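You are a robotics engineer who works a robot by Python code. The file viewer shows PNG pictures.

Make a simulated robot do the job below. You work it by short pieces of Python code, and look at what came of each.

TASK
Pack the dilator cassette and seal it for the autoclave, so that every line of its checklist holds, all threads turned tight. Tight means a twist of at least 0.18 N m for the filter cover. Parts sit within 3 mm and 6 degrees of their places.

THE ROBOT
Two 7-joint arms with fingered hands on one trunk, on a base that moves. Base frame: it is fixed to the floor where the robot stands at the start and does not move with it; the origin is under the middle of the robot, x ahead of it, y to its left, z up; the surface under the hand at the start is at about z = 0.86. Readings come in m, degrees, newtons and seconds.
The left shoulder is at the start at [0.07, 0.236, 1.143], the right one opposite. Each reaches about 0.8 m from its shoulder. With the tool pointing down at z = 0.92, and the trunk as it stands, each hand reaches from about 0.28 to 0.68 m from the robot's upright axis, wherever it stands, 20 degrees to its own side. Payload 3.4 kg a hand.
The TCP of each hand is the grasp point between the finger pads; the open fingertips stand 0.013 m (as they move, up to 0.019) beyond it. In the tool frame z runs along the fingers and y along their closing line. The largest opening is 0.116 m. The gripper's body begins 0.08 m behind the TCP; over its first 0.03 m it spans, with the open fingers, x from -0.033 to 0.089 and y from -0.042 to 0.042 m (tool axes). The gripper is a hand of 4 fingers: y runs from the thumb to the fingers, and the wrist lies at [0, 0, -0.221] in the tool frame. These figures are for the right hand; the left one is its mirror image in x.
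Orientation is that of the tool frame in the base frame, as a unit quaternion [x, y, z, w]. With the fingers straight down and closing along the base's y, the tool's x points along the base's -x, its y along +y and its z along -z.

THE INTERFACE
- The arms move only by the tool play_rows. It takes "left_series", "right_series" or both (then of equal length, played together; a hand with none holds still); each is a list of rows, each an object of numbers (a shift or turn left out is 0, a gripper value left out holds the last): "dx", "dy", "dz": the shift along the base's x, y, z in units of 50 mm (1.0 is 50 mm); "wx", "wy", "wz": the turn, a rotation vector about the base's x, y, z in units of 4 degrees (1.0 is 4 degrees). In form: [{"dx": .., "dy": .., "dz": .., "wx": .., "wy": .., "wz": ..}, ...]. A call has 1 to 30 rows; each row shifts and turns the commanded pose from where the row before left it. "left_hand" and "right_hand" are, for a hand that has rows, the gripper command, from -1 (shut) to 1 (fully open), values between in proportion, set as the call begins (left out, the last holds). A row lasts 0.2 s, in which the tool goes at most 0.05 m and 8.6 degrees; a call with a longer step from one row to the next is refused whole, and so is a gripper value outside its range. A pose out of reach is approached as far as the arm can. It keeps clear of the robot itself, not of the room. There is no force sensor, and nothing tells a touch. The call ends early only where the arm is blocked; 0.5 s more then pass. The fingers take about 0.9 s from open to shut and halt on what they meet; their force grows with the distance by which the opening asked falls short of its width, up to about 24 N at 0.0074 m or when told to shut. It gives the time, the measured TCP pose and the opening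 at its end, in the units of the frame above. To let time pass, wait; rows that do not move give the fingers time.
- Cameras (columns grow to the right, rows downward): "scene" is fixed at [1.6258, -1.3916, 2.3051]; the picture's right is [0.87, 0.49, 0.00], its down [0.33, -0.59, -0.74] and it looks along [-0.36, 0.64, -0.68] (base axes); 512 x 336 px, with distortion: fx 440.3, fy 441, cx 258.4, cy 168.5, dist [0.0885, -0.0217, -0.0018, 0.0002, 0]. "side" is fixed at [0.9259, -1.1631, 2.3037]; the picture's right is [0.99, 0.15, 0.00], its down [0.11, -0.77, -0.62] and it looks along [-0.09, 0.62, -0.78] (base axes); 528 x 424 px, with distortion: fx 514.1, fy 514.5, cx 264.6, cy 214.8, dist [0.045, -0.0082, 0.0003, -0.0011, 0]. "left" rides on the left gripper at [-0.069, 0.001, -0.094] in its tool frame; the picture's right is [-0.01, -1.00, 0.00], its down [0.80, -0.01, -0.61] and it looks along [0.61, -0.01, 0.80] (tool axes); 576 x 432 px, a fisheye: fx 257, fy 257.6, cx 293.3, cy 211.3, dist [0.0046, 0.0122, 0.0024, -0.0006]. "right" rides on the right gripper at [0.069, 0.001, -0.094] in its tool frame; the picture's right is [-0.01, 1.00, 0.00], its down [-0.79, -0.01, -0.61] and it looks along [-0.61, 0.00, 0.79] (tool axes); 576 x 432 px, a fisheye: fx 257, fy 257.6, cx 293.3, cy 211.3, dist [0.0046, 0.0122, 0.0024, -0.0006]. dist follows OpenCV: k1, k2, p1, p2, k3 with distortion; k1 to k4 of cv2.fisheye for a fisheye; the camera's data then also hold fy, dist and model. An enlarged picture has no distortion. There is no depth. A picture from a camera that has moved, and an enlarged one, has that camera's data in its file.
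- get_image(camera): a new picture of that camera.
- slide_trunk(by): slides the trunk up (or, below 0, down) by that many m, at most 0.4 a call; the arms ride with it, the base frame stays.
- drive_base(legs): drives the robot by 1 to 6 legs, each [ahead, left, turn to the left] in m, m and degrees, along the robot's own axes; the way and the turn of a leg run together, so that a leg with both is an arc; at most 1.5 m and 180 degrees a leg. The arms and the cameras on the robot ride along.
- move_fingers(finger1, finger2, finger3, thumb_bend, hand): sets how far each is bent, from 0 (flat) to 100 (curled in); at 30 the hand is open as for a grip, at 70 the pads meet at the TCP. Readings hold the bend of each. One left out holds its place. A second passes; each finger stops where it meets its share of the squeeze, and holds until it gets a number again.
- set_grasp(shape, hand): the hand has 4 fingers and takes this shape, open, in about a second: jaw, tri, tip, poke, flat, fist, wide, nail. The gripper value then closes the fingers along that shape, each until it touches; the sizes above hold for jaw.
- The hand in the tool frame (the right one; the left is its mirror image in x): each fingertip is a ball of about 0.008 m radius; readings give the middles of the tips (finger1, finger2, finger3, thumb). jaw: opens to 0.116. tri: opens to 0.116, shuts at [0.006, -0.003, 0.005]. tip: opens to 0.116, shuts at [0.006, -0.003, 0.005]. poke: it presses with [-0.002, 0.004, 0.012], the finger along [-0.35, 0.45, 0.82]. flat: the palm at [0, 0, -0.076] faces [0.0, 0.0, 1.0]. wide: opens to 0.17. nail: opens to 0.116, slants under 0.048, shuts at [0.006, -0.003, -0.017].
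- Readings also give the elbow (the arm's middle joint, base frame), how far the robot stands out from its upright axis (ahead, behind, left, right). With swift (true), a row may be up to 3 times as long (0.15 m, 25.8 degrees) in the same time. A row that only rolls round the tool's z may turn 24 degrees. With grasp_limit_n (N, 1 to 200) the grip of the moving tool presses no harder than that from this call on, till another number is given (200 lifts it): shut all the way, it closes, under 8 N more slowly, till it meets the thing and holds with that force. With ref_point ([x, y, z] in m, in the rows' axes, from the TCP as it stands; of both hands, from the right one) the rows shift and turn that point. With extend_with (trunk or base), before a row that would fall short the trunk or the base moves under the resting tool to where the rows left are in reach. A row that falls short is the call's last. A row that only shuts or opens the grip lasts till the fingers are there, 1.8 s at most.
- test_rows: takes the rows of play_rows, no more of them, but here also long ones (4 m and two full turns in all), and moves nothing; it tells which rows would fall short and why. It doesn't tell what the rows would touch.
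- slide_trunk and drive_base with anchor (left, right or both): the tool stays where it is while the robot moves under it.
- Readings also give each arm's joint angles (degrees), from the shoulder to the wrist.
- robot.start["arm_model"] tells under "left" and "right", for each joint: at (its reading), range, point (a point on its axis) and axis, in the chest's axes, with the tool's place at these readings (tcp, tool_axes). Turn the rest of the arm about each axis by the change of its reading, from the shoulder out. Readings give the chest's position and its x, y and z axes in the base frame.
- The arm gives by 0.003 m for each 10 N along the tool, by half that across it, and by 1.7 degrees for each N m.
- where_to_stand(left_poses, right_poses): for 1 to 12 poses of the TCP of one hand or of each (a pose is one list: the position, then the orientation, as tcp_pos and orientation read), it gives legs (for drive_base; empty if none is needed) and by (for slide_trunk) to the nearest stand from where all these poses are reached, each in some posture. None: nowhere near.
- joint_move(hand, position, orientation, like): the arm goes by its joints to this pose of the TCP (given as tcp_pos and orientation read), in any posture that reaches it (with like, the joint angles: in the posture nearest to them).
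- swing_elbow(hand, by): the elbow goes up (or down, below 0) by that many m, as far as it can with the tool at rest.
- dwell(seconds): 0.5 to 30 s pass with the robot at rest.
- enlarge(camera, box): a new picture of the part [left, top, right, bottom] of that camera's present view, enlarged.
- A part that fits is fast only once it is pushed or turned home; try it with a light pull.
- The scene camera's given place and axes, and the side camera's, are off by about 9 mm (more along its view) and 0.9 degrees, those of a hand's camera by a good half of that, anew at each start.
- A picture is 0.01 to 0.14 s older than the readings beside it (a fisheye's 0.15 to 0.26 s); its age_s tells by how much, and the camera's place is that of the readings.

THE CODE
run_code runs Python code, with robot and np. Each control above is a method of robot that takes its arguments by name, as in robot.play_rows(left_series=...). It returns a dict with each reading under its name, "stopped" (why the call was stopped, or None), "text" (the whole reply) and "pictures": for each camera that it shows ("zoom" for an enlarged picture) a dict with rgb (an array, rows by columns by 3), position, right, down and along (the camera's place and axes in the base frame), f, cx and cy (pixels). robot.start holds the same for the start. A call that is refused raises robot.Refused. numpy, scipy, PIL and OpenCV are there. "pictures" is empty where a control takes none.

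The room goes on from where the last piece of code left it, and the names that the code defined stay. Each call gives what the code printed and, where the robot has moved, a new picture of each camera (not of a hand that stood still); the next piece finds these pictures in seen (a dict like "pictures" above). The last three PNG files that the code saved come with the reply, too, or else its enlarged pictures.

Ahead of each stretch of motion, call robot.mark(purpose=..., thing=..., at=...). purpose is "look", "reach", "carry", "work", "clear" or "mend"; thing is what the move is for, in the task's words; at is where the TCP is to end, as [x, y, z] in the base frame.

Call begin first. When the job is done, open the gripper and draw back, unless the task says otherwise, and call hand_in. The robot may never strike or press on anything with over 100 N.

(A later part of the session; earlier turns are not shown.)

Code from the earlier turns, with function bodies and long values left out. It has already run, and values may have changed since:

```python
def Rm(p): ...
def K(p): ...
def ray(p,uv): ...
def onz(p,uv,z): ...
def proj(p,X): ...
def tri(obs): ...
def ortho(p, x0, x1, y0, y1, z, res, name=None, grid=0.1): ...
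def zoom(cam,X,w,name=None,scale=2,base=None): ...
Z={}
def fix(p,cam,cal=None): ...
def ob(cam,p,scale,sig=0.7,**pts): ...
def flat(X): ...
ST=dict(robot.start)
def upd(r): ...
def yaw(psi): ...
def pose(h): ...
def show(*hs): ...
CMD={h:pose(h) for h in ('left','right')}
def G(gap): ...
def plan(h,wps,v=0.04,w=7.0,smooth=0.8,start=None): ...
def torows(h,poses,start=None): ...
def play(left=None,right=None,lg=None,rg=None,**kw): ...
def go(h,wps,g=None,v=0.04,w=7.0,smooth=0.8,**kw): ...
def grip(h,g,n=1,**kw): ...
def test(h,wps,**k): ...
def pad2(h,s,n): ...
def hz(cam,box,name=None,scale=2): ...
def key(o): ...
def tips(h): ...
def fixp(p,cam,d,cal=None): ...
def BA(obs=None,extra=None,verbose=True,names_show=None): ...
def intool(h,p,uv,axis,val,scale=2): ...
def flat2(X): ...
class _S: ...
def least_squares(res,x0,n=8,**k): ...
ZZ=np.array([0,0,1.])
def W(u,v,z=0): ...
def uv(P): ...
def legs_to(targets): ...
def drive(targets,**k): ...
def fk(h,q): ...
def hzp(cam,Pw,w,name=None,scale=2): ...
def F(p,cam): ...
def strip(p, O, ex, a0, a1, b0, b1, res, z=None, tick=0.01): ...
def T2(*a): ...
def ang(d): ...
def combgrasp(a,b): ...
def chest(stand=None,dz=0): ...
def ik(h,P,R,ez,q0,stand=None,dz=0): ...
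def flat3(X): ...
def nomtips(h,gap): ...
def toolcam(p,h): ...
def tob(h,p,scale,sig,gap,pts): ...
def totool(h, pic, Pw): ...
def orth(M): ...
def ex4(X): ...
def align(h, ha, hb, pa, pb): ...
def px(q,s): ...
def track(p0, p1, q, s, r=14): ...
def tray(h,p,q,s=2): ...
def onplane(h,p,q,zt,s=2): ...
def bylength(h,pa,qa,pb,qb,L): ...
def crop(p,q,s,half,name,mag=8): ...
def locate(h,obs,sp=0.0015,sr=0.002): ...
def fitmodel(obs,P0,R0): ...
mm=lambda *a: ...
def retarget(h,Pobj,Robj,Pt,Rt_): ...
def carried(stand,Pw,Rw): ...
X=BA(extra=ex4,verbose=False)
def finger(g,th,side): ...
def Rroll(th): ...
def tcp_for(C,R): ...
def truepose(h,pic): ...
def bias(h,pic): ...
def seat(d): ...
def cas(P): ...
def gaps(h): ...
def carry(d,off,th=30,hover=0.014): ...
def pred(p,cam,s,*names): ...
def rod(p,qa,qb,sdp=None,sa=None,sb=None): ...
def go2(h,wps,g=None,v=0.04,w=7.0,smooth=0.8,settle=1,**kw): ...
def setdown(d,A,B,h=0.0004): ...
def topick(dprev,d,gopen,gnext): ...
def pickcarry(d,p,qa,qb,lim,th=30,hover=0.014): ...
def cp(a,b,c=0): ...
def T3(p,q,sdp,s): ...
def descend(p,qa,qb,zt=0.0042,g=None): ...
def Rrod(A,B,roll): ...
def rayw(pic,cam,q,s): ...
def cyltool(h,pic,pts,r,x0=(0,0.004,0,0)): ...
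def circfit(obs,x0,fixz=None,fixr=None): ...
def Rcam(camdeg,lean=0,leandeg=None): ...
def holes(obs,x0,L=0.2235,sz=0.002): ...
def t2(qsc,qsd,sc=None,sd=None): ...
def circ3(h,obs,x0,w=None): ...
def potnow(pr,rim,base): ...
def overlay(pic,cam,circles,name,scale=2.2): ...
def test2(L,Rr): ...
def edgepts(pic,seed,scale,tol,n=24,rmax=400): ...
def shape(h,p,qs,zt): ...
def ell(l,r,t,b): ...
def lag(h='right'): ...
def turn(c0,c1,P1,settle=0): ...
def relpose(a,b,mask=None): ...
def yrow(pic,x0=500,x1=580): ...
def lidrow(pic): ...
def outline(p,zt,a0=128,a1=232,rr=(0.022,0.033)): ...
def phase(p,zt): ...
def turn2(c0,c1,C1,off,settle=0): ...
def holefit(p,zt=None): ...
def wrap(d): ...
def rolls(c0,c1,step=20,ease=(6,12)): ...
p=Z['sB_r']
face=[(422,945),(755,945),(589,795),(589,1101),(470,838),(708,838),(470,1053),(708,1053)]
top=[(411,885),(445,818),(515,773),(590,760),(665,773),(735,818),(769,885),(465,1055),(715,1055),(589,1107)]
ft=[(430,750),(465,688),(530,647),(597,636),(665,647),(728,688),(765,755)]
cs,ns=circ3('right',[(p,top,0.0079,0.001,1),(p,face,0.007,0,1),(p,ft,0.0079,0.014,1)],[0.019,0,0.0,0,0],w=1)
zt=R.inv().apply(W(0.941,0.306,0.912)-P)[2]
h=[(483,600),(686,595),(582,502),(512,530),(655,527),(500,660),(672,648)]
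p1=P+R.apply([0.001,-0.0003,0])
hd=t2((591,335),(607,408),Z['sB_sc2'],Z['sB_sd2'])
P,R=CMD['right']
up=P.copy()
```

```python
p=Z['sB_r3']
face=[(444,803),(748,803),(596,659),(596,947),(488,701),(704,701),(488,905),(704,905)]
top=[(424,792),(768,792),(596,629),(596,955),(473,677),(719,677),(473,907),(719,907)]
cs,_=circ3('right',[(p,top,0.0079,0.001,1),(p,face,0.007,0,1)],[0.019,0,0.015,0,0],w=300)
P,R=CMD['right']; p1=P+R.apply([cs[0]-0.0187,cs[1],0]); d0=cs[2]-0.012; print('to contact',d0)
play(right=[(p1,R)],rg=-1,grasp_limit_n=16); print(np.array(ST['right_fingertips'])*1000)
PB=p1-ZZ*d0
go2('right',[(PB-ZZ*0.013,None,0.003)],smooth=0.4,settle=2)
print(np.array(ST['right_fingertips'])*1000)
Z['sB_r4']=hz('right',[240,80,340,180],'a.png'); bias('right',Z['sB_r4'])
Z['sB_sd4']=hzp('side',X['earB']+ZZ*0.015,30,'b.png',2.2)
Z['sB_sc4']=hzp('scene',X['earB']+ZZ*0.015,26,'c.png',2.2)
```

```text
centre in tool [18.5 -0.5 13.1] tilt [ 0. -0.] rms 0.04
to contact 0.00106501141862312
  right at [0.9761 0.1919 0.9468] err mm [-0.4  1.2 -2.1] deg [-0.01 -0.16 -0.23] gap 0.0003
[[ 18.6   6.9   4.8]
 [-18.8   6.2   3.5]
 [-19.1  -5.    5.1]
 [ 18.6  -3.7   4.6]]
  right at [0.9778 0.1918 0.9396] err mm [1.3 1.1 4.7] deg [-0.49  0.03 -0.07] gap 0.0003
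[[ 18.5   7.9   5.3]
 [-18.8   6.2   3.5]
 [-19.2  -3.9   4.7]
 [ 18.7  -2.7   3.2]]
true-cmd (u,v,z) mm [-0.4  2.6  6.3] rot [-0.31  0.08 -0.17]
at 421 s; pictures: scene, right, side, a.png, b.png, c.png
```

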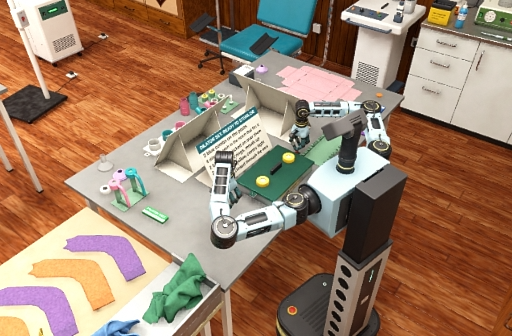

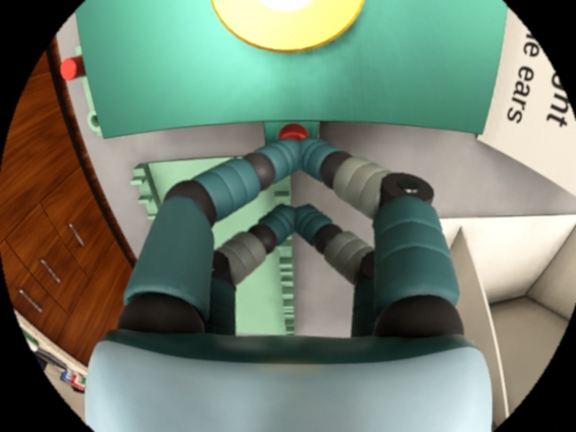

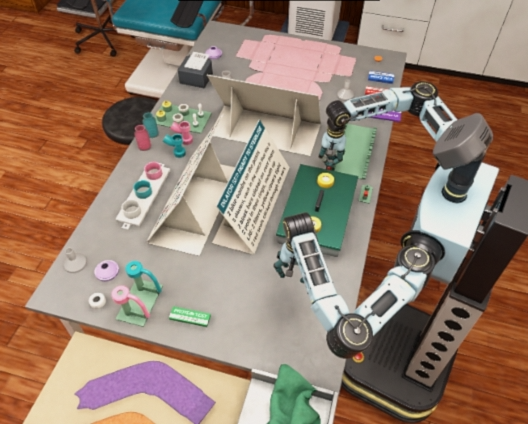

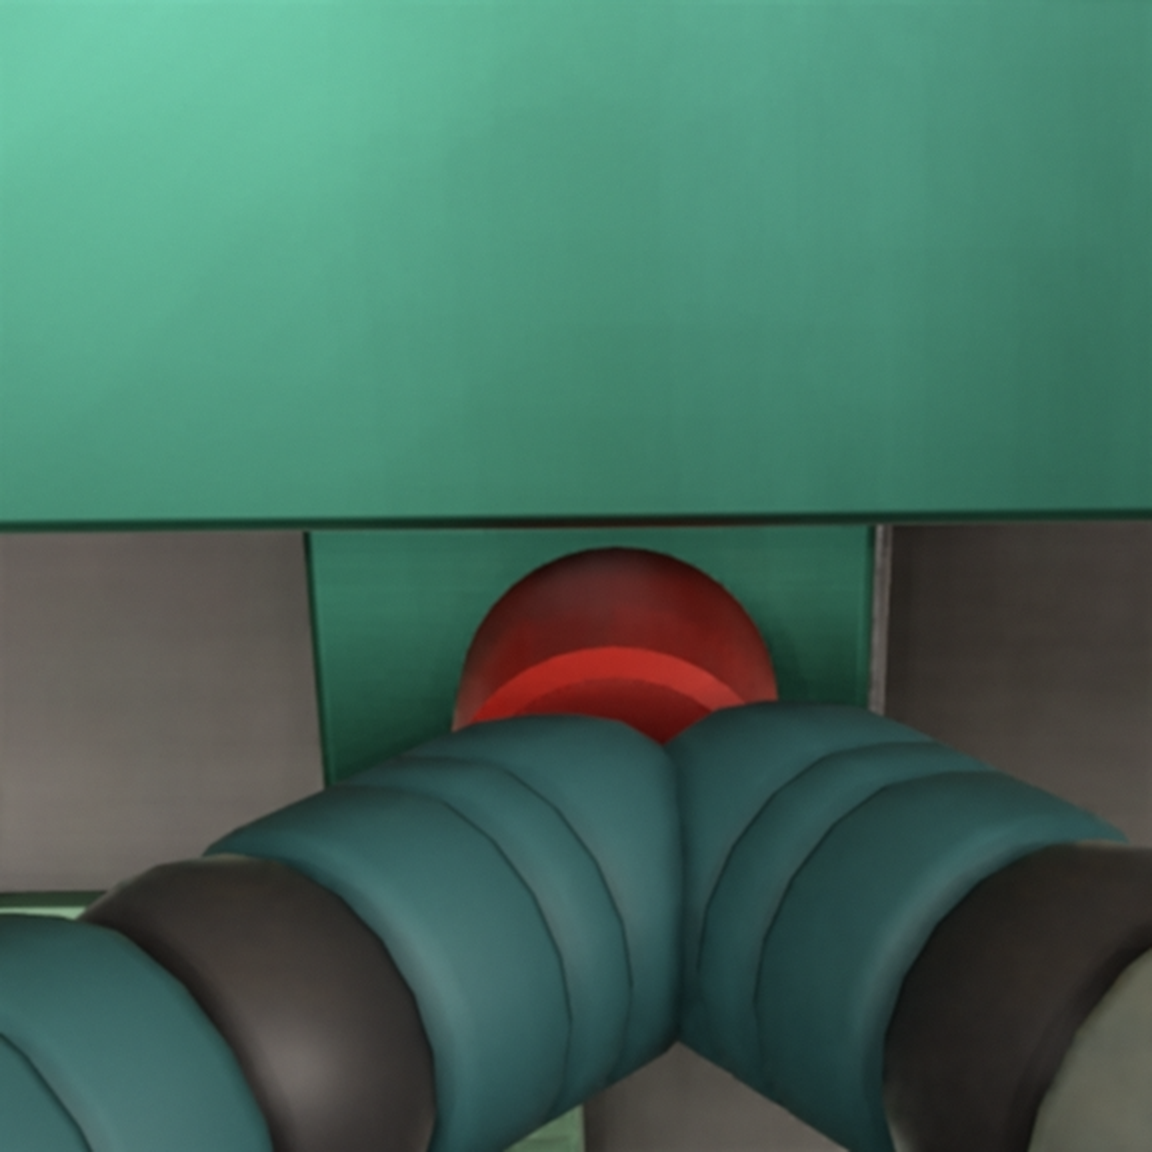

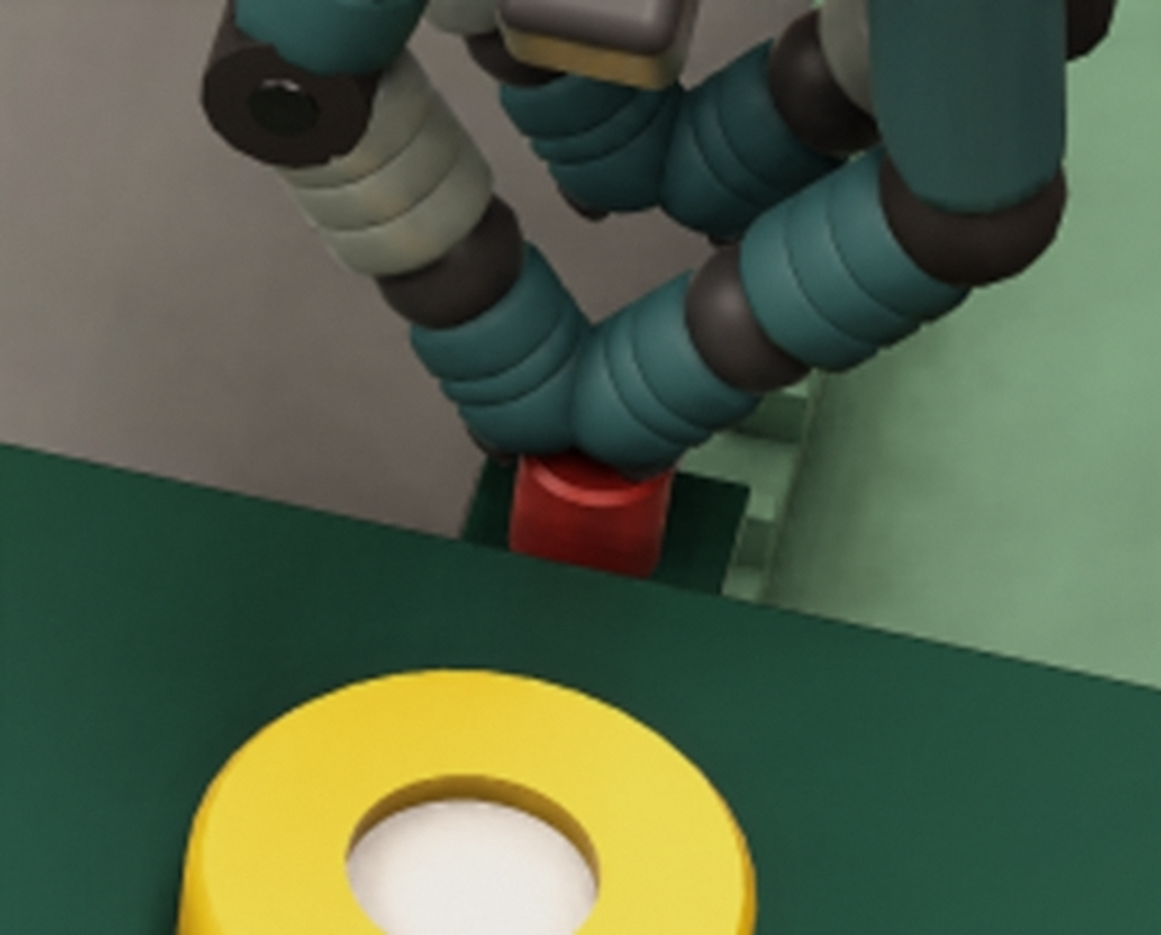

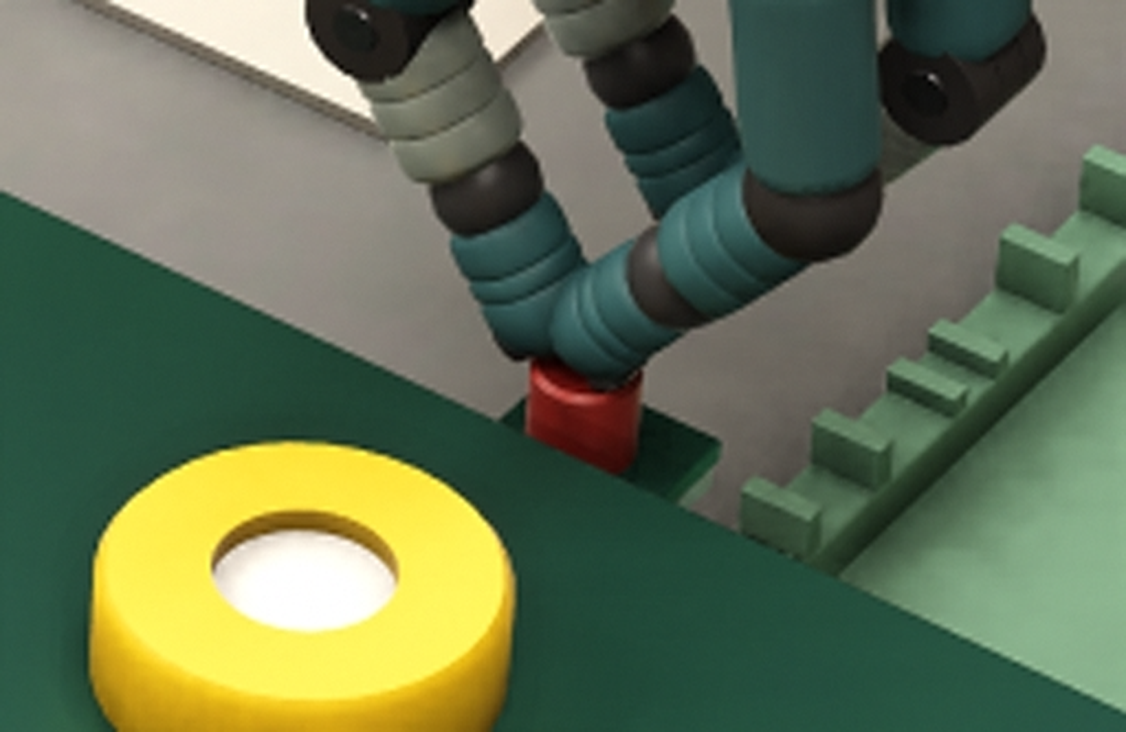

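```python
P,R=CMD['right']
top_cmd=PB-ZZ*0.0053            # TCP where the tips just touch the seated head
play(right=[(P+ZZ*0.004,R),(P+ZZ*0.008,R),(top_cmd+ZZ*0.002,R)])
gp=top_cmd-ZZ*0.012
s=plan('right',[(gp,None,0.005)],smooth=0.3); play(right=[CMD['right']]*2+s,rg=G(0.025))
grip('right',-1,n=2,grasp_limit_n=7); print(np.array(ST['right_fingertips'])*1000)
a0=hzp('scene',X['earB']+ZZ*0.015,26,'a.png',2.2); r0=hz('right',[240,80,340,180]); bias('right',r0)
go2('right',[(gp+ZZ*0.003,None,0.0015)],smooth=0.3,settle=1)
a1=hzp('scene',X['earB']+ZZ*0.015,26,'b.png',2.2); r1=hz('right',[240,80,340,180],'c.png'); bias('right',r1)
def redc(p):
    im=p['rgb'].astype(float); m=(im[:,:,0]>1.8*im[:,:,1])&(im[:,:,0]>70); ys,xs=np.nonzero(m); return np.percentile(ys,0.3).round(1),xs.mean().round(1),m.sum()
print(redc(a0),redc(a1),redc(r0),redc(r1))
```

```text
right at [0.9759 0.1916 0.9428] err mm [-0.6  0.9 -1.8] deg [ 0.   -0.   -0.23] gap 0.0003
  right at [0.9779 0.1912 0.9291] err mm [ 1.4  0.5 -1.5] deg [ 0.   -0.   -0.23] gap 0.0245
  right at [0.9784 0.192  0.9285] err mm [ 1.9  1.3 -2.1] deg [ 0.   -0.   -0.23] gap 0.0065
[[ 19.1  15.5   5. ]
 [-18.4   5.3   3.5]
 [-18.7  -7.    4.1]
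 [ 18.8 -12.4   4.7]]
true-cmd (u,v,z) mm [ 1.1  2.4 -0.9] rot [ 0.03 -0.17 -0.26]
  right at [0.977  0.1918 0.9287] err mm [ 0.5  1.1 -4.9] deg [ 0.08 -0.09 -0.23] gap 0.0073
true-cmd (u,v,z) mm [ 1.6  2.7 -3.5] rot [ 0.2  -0.2  -0.24]
(np.float64(151.0), np.float64(260.7), np.int64(1785)) (np.float64(151.0), np.float64(260.4), np.int64(1735)) (np.float64(325.0), np.float64(317.0), np.int64(31212)) (np.float64(321.0), np.float64(317.0), np.int64(28956))
at 427 s; pictures: scene, right, side, a.png, b.png, c.png
```

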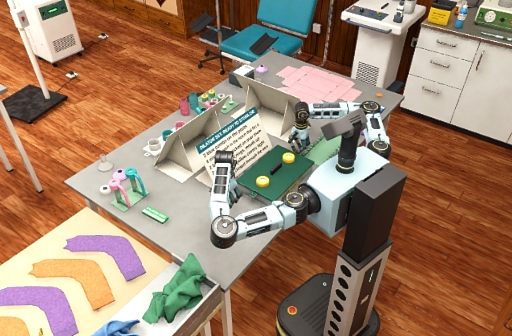

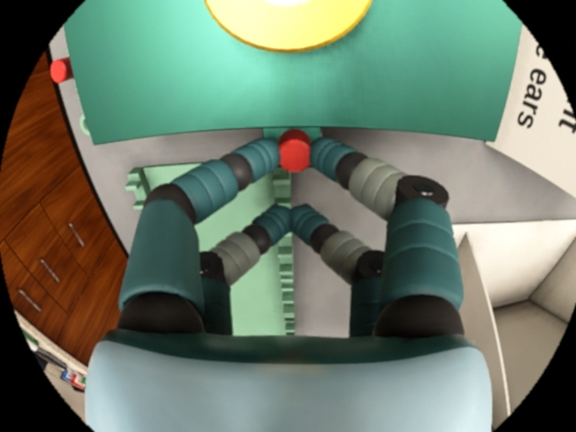

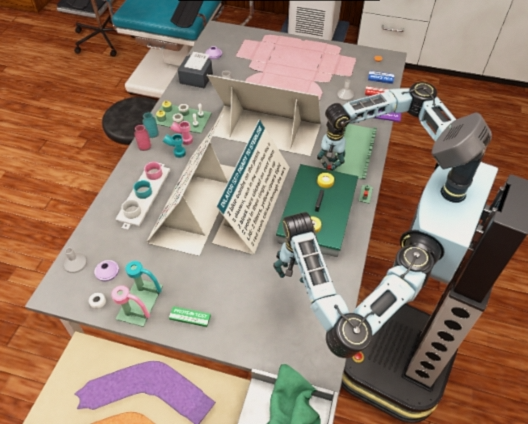

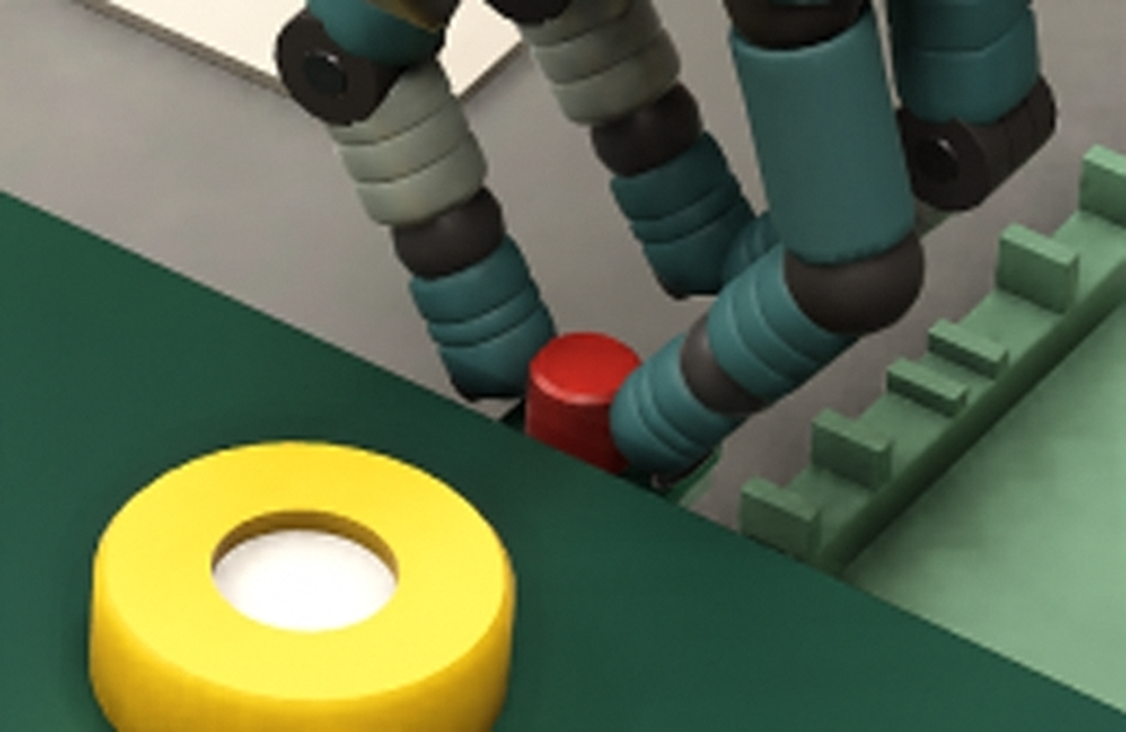

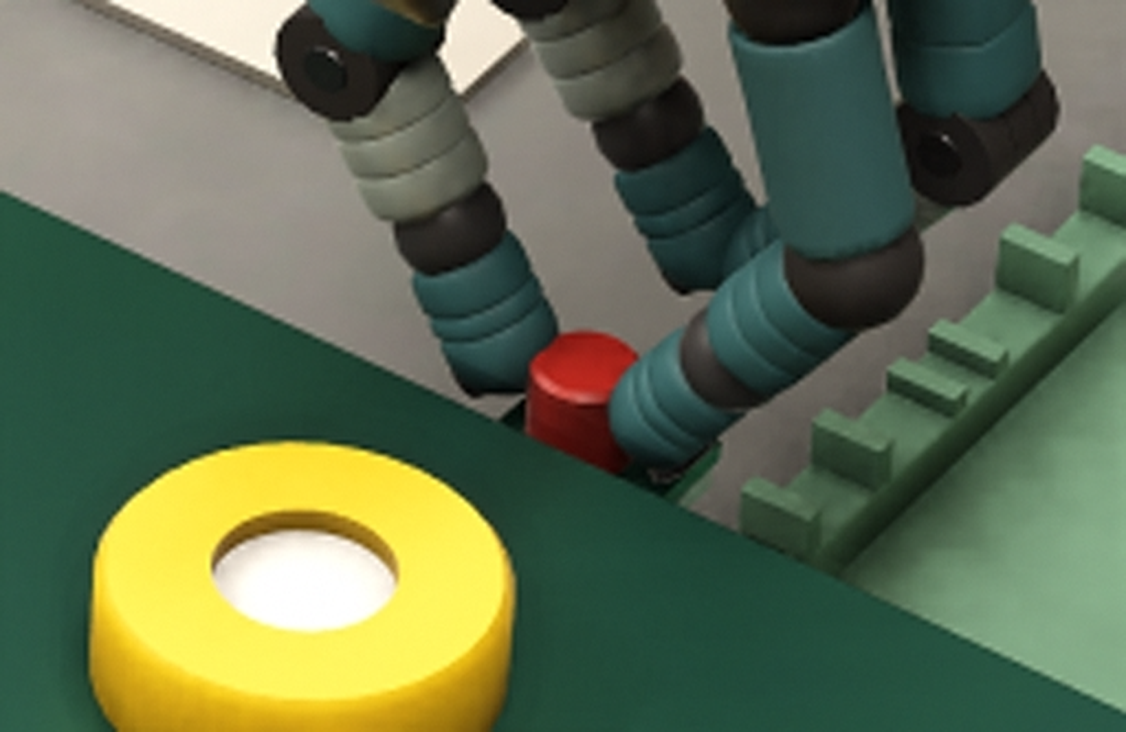

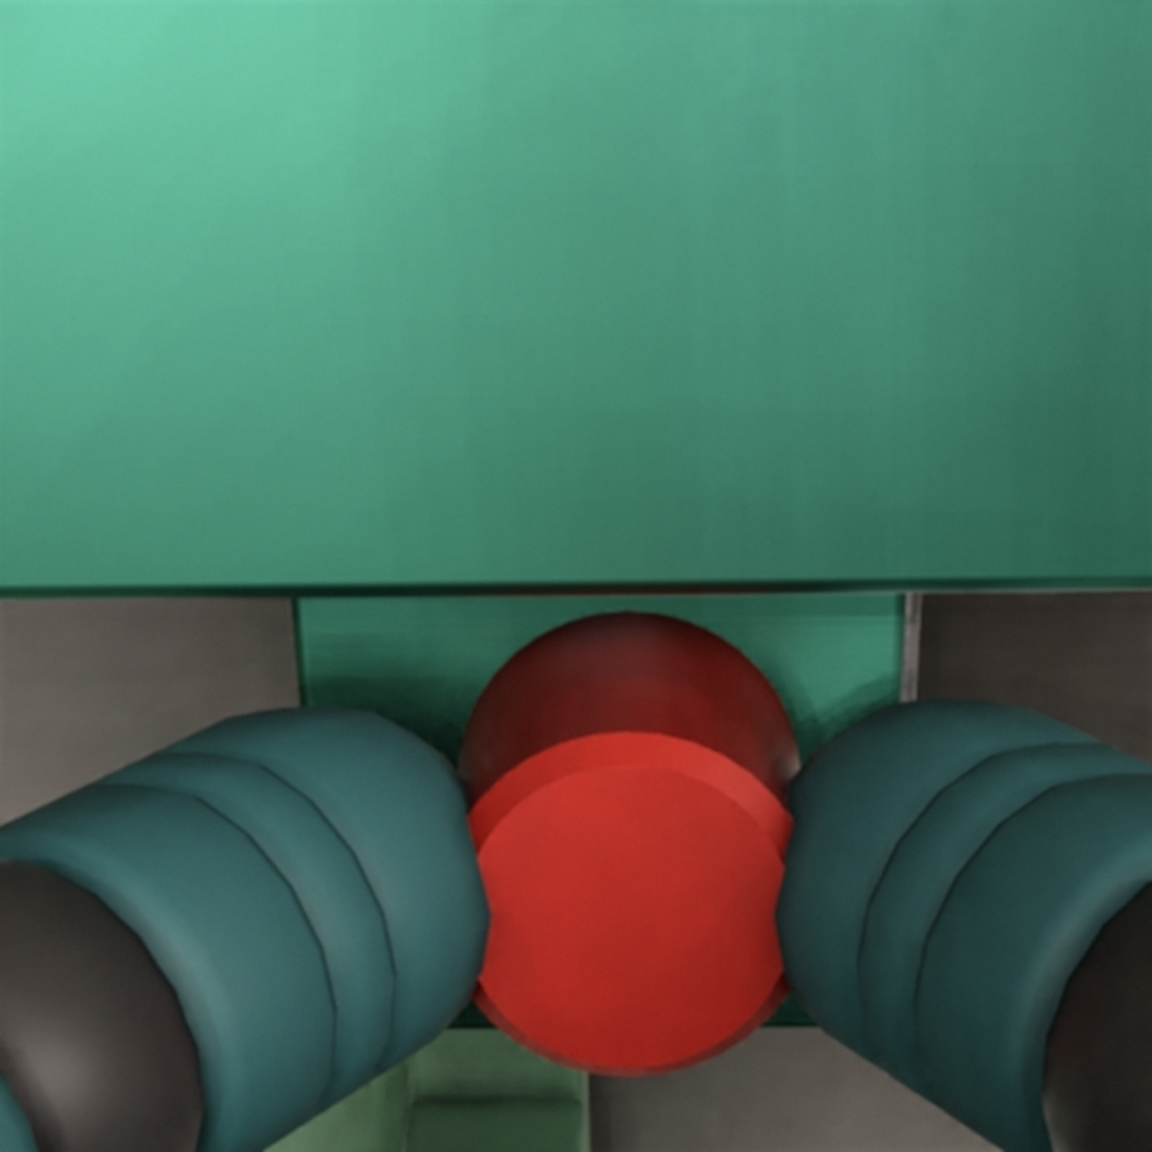

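```python
P,R=CMD['right']
robot.mark(purpose='clear',thing='red seal',at=list(P+ZZ*0.025))
play(right=[(P-ZZ*0.002,R),(P-ZZ*0.002,R)],rg=G(0.025))
gp=W(1.1098,0.2434,0.8980)
robot.mark(purpose='reach',thing='red seal',at=list(gp))
wps=[(P+ZZ*0.022,Rcam(268),0.012),(gp+ZZ*0.052,Rcam(184)),(gp+ZZ*0.02,Rcam(180),0.02),(gp,None,0.007)]
test('right',wps,w=8)
go2('right',wps,w=8,smooth=0.6,settle=2)
p=Z['s1_r']=hz('right',[230,90,350,210],'a.png'); bias('right',p); print(np.array(ST['right_fingertips'])*1000)
Z['sB_sd5']=hzp('side',X['earB']+ZZ*0.015,30,'b.png',2.2)
Z['eA_l']=hz('left',[255,245,315,300],'c.png')
```

```text
right at [0.9775 0.193  0.9299] err mm [ 1.   2.3 -1.7] deg [ 0.   -0.   -0.23] gap 0.025
every row is in reach
right fingertips at the last pose, as now bent (base frame): [[1.116, 0.117, 0.892], [1.154, 0.11, 0.892], [1.148, 0.071, 0.892], [1.111, 0.075, 0.893]]
  right at [1.1339 0.0927 0.8977] err mm [ 1.3  2.2 -0.3] deg [-0.12 -0.11 -0.11] gap 0.0251
true-cmd (u,v,z) mm [0.2 4.4 0.1] rot [ 0.04 -0.17 -0.08]
[[ 19.4  20.6   5.1]
 [-19.4  20.3   4.6]
 [-18.6 -20.6   5.4]
 [ 18.1 -21.    3.9]]
at 432 s; pictures: scene, right, side, a.png, b.png, c.png
```

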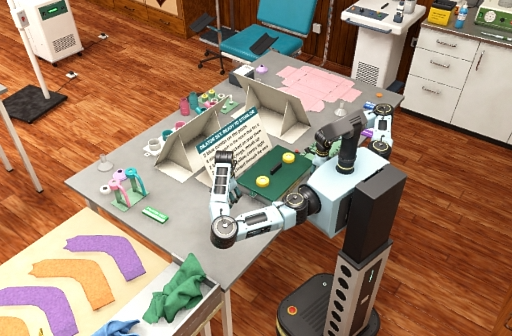

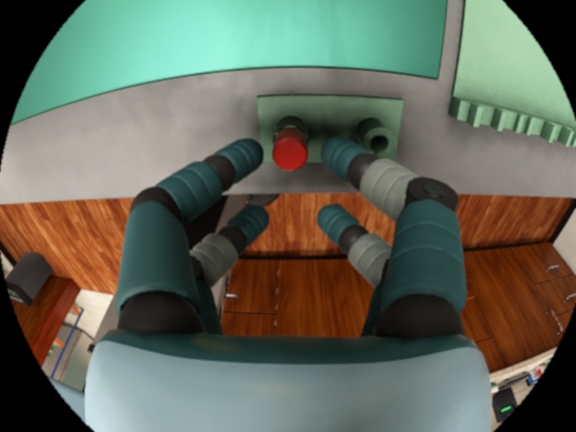

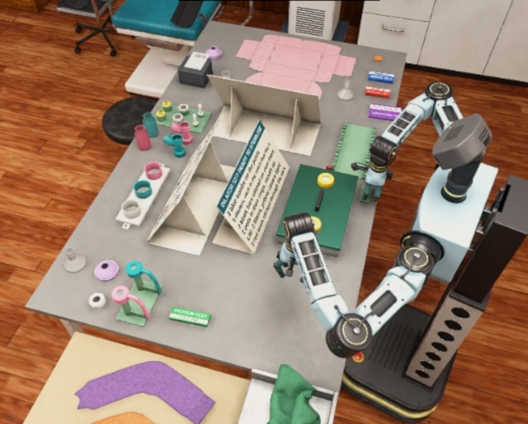

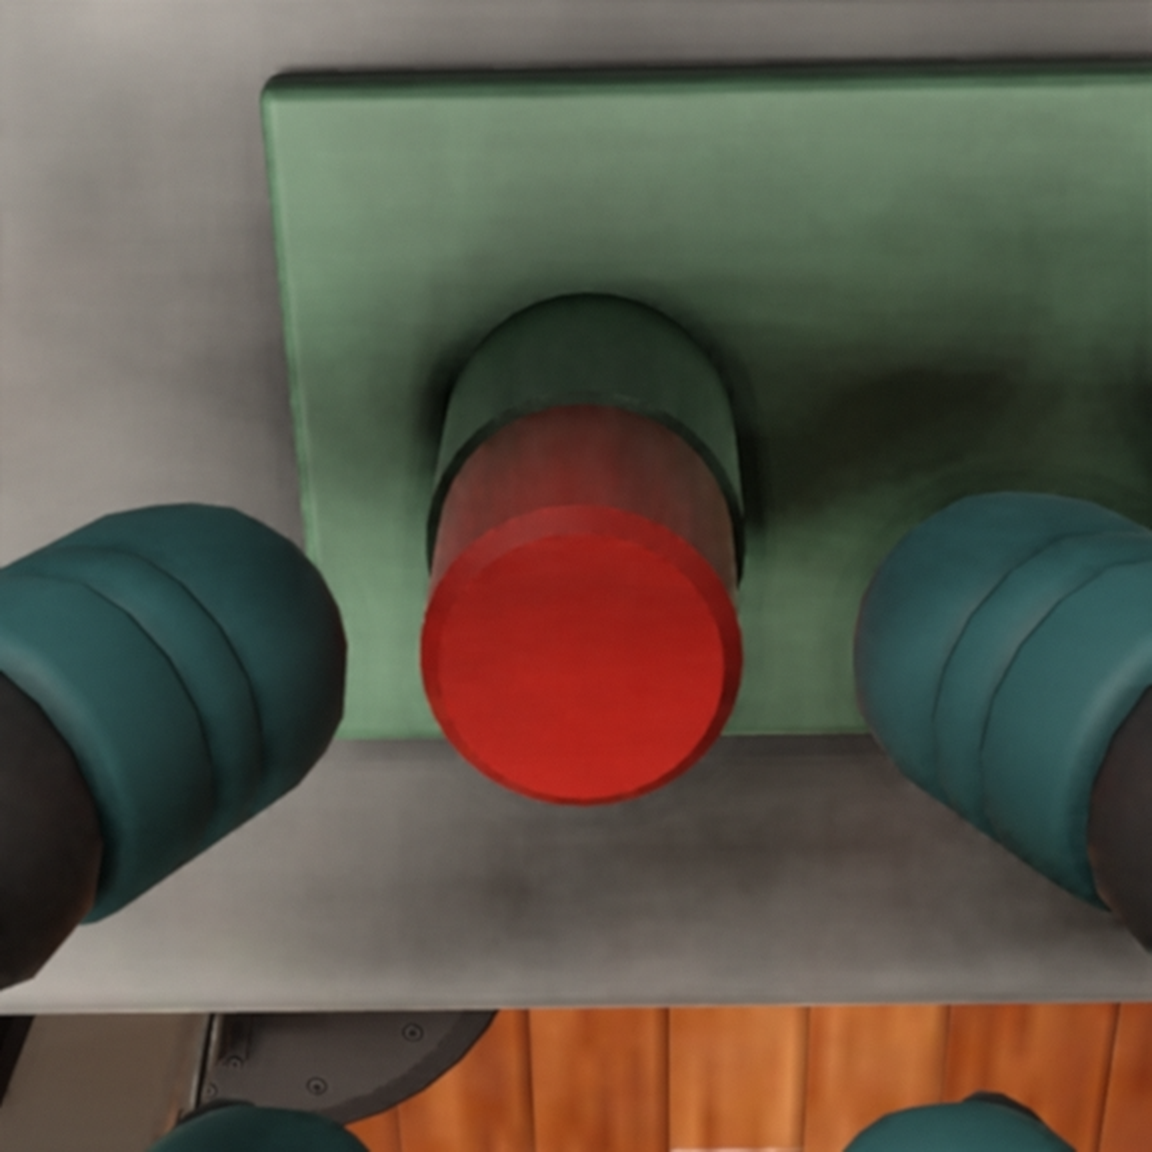

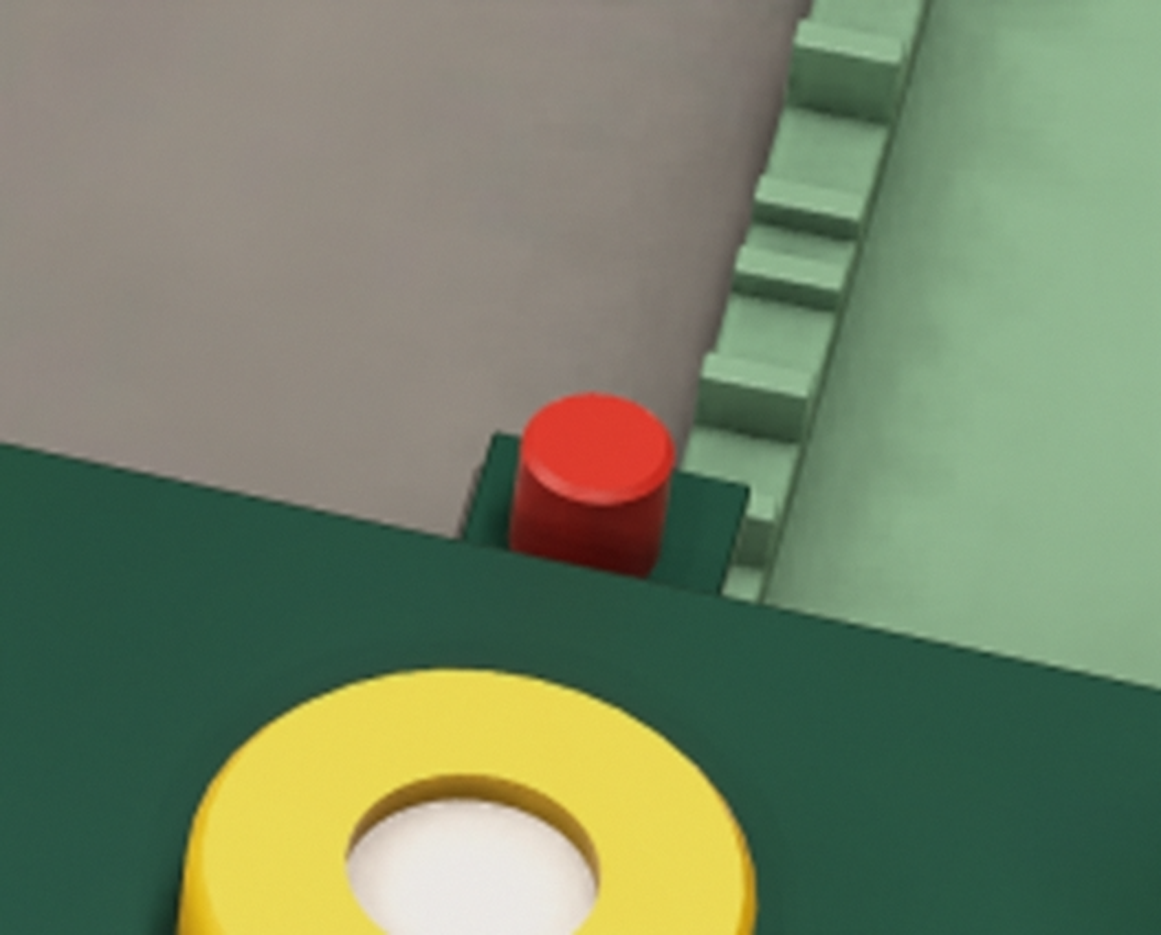

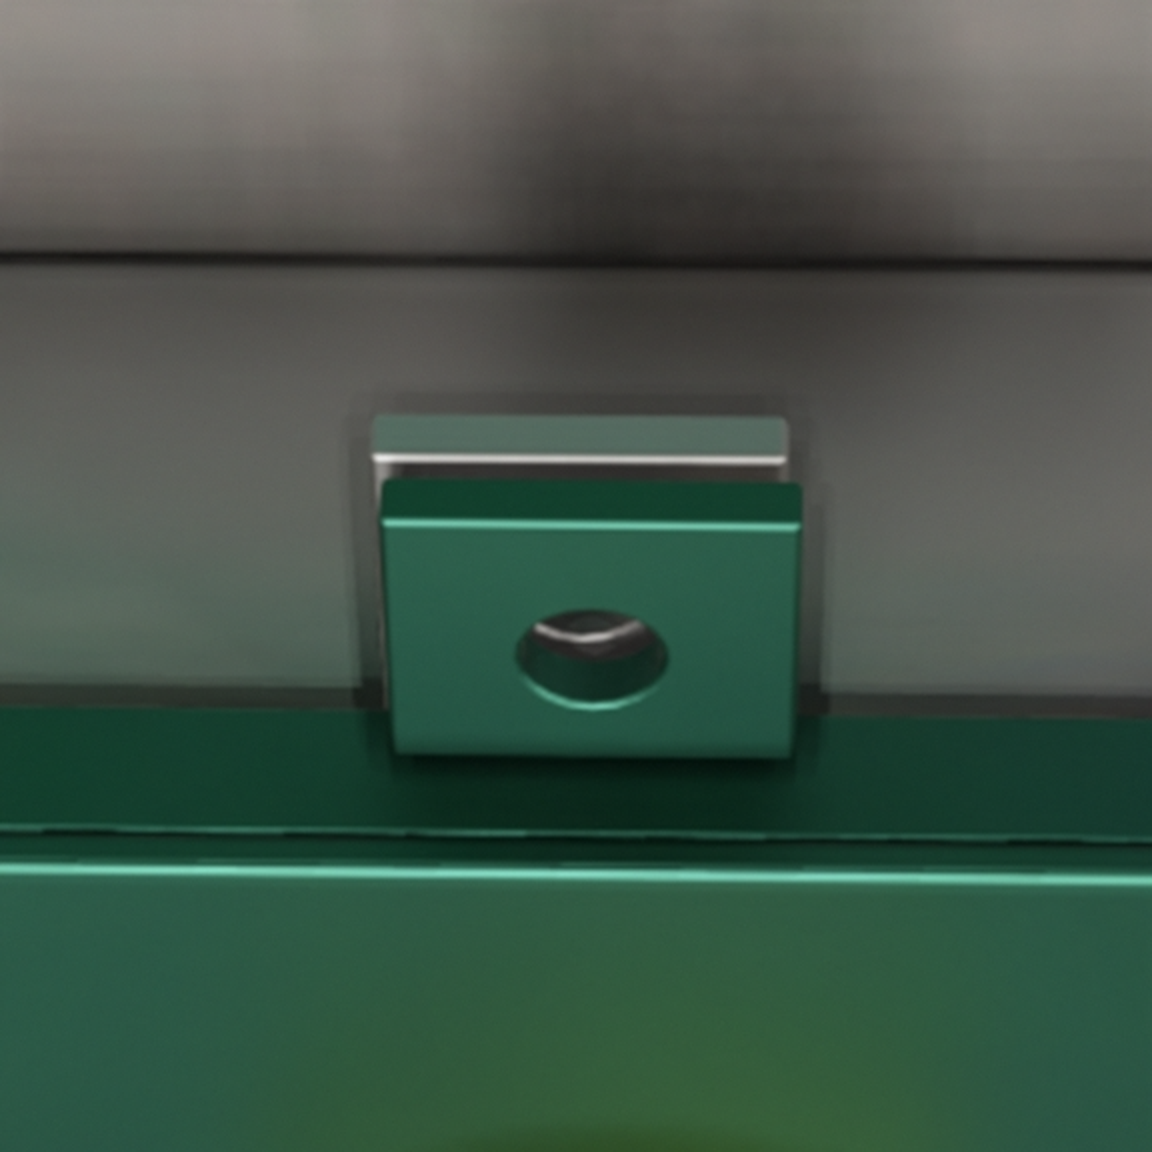

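```python
P,R=CMD['right']
gp=P+R.apply([1.1,-0.7,0.5])/1000
tip=np.array([0.0192,-0.0004,0.0286]); BI=W(-0.0008,0.0022,-0.001)
tgt=W(0.9408,-0.0498,0.918); Ra=Rcam(90); hov=tgt-Ra.apply(tip)-BI; print(uv(hov))
wps=[(gp+ZZ*0.02,None,0.007),(gp+ZZ*0.07,None,0.02),(W(1.04,0.02,0.972),Rcam(118)),(hov+ZZ*0.02,Rcam(92)),(hov,Ra,0.008)]
r=test('right',wps,w=8)
if 'every row is in reach' in r['text']:
    play(right=[(gp,R)]); grip('right',-1,n=2,grasp_limit_n=6); print(np.array(ST['right_fingertips'])*1000)
    robot.mark(purpose='carry',thing='red seal',at=list(hov-ZZ*0.016))
    go2('right',wps,w=8,smooth=0.6,settle=2); show('right')
    Z['sA_r']=hz('right',[240,80,340,180],'a.png'); bias('right',Z['sA_r'])
    Z['sA_l']=hz('left',[255,255,315,315],'b.png')
    Z['sA_sc']=hzp('scene',X['earA']+ZZ*0.015,26,'c.png',2.2)
```

```text
[ 0.942  -0.0712  0.9476]
every row is in reach
right fingertips at the last pose, as now bent (base frame): [[0.947, -0.18, 0.941], [0.941, -0.217, 0.941], [0.9, -0.212, 0.941], [0.906, -0.174, 0.942]]
  right at [1.1335 0.0919 0.8967] err mm [ 2.1  1.9 -0.8] deg [-0. -0.  0.] gap 0.0251
  right at [1.1334 0.0919 0.8967] err mm [ 2.   1.9 -0.8] deg [-0. -0.  0.] gap 0.0103
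[[ 19.4  12.8   4.4]
 [-18.8   6.    4.3]
 [-19.   -6.1   4.6]
 [ 18.3 -14.6   4.1]]
  right at [ 0.9238 -0.1958  0.948 ] err mm [0.2 2.6 0.4] deg [ 0.09  0.08 -0.07] gap 0.0093
right [ 0.9238 -0.1958  0.948 ] ypr [-97.87   0.08  -0.09] gap 0.0093 q [101.7, -18.8, -97.3, 62.0, -75.2, 85.5, 66.7] elbow [1.1049, 0.0505, 1.1838]
base [1.3615, -0.1753, 159.6] chest [1.357, -0.1758, 1.1386] t 439.6
true-cmd (u,v,z) mm [-1.   2.5  0.1] rot [0.03 0.15 0.13]
at 440 s; pictures: scene, right, side, a.png, b.png, c.png
```

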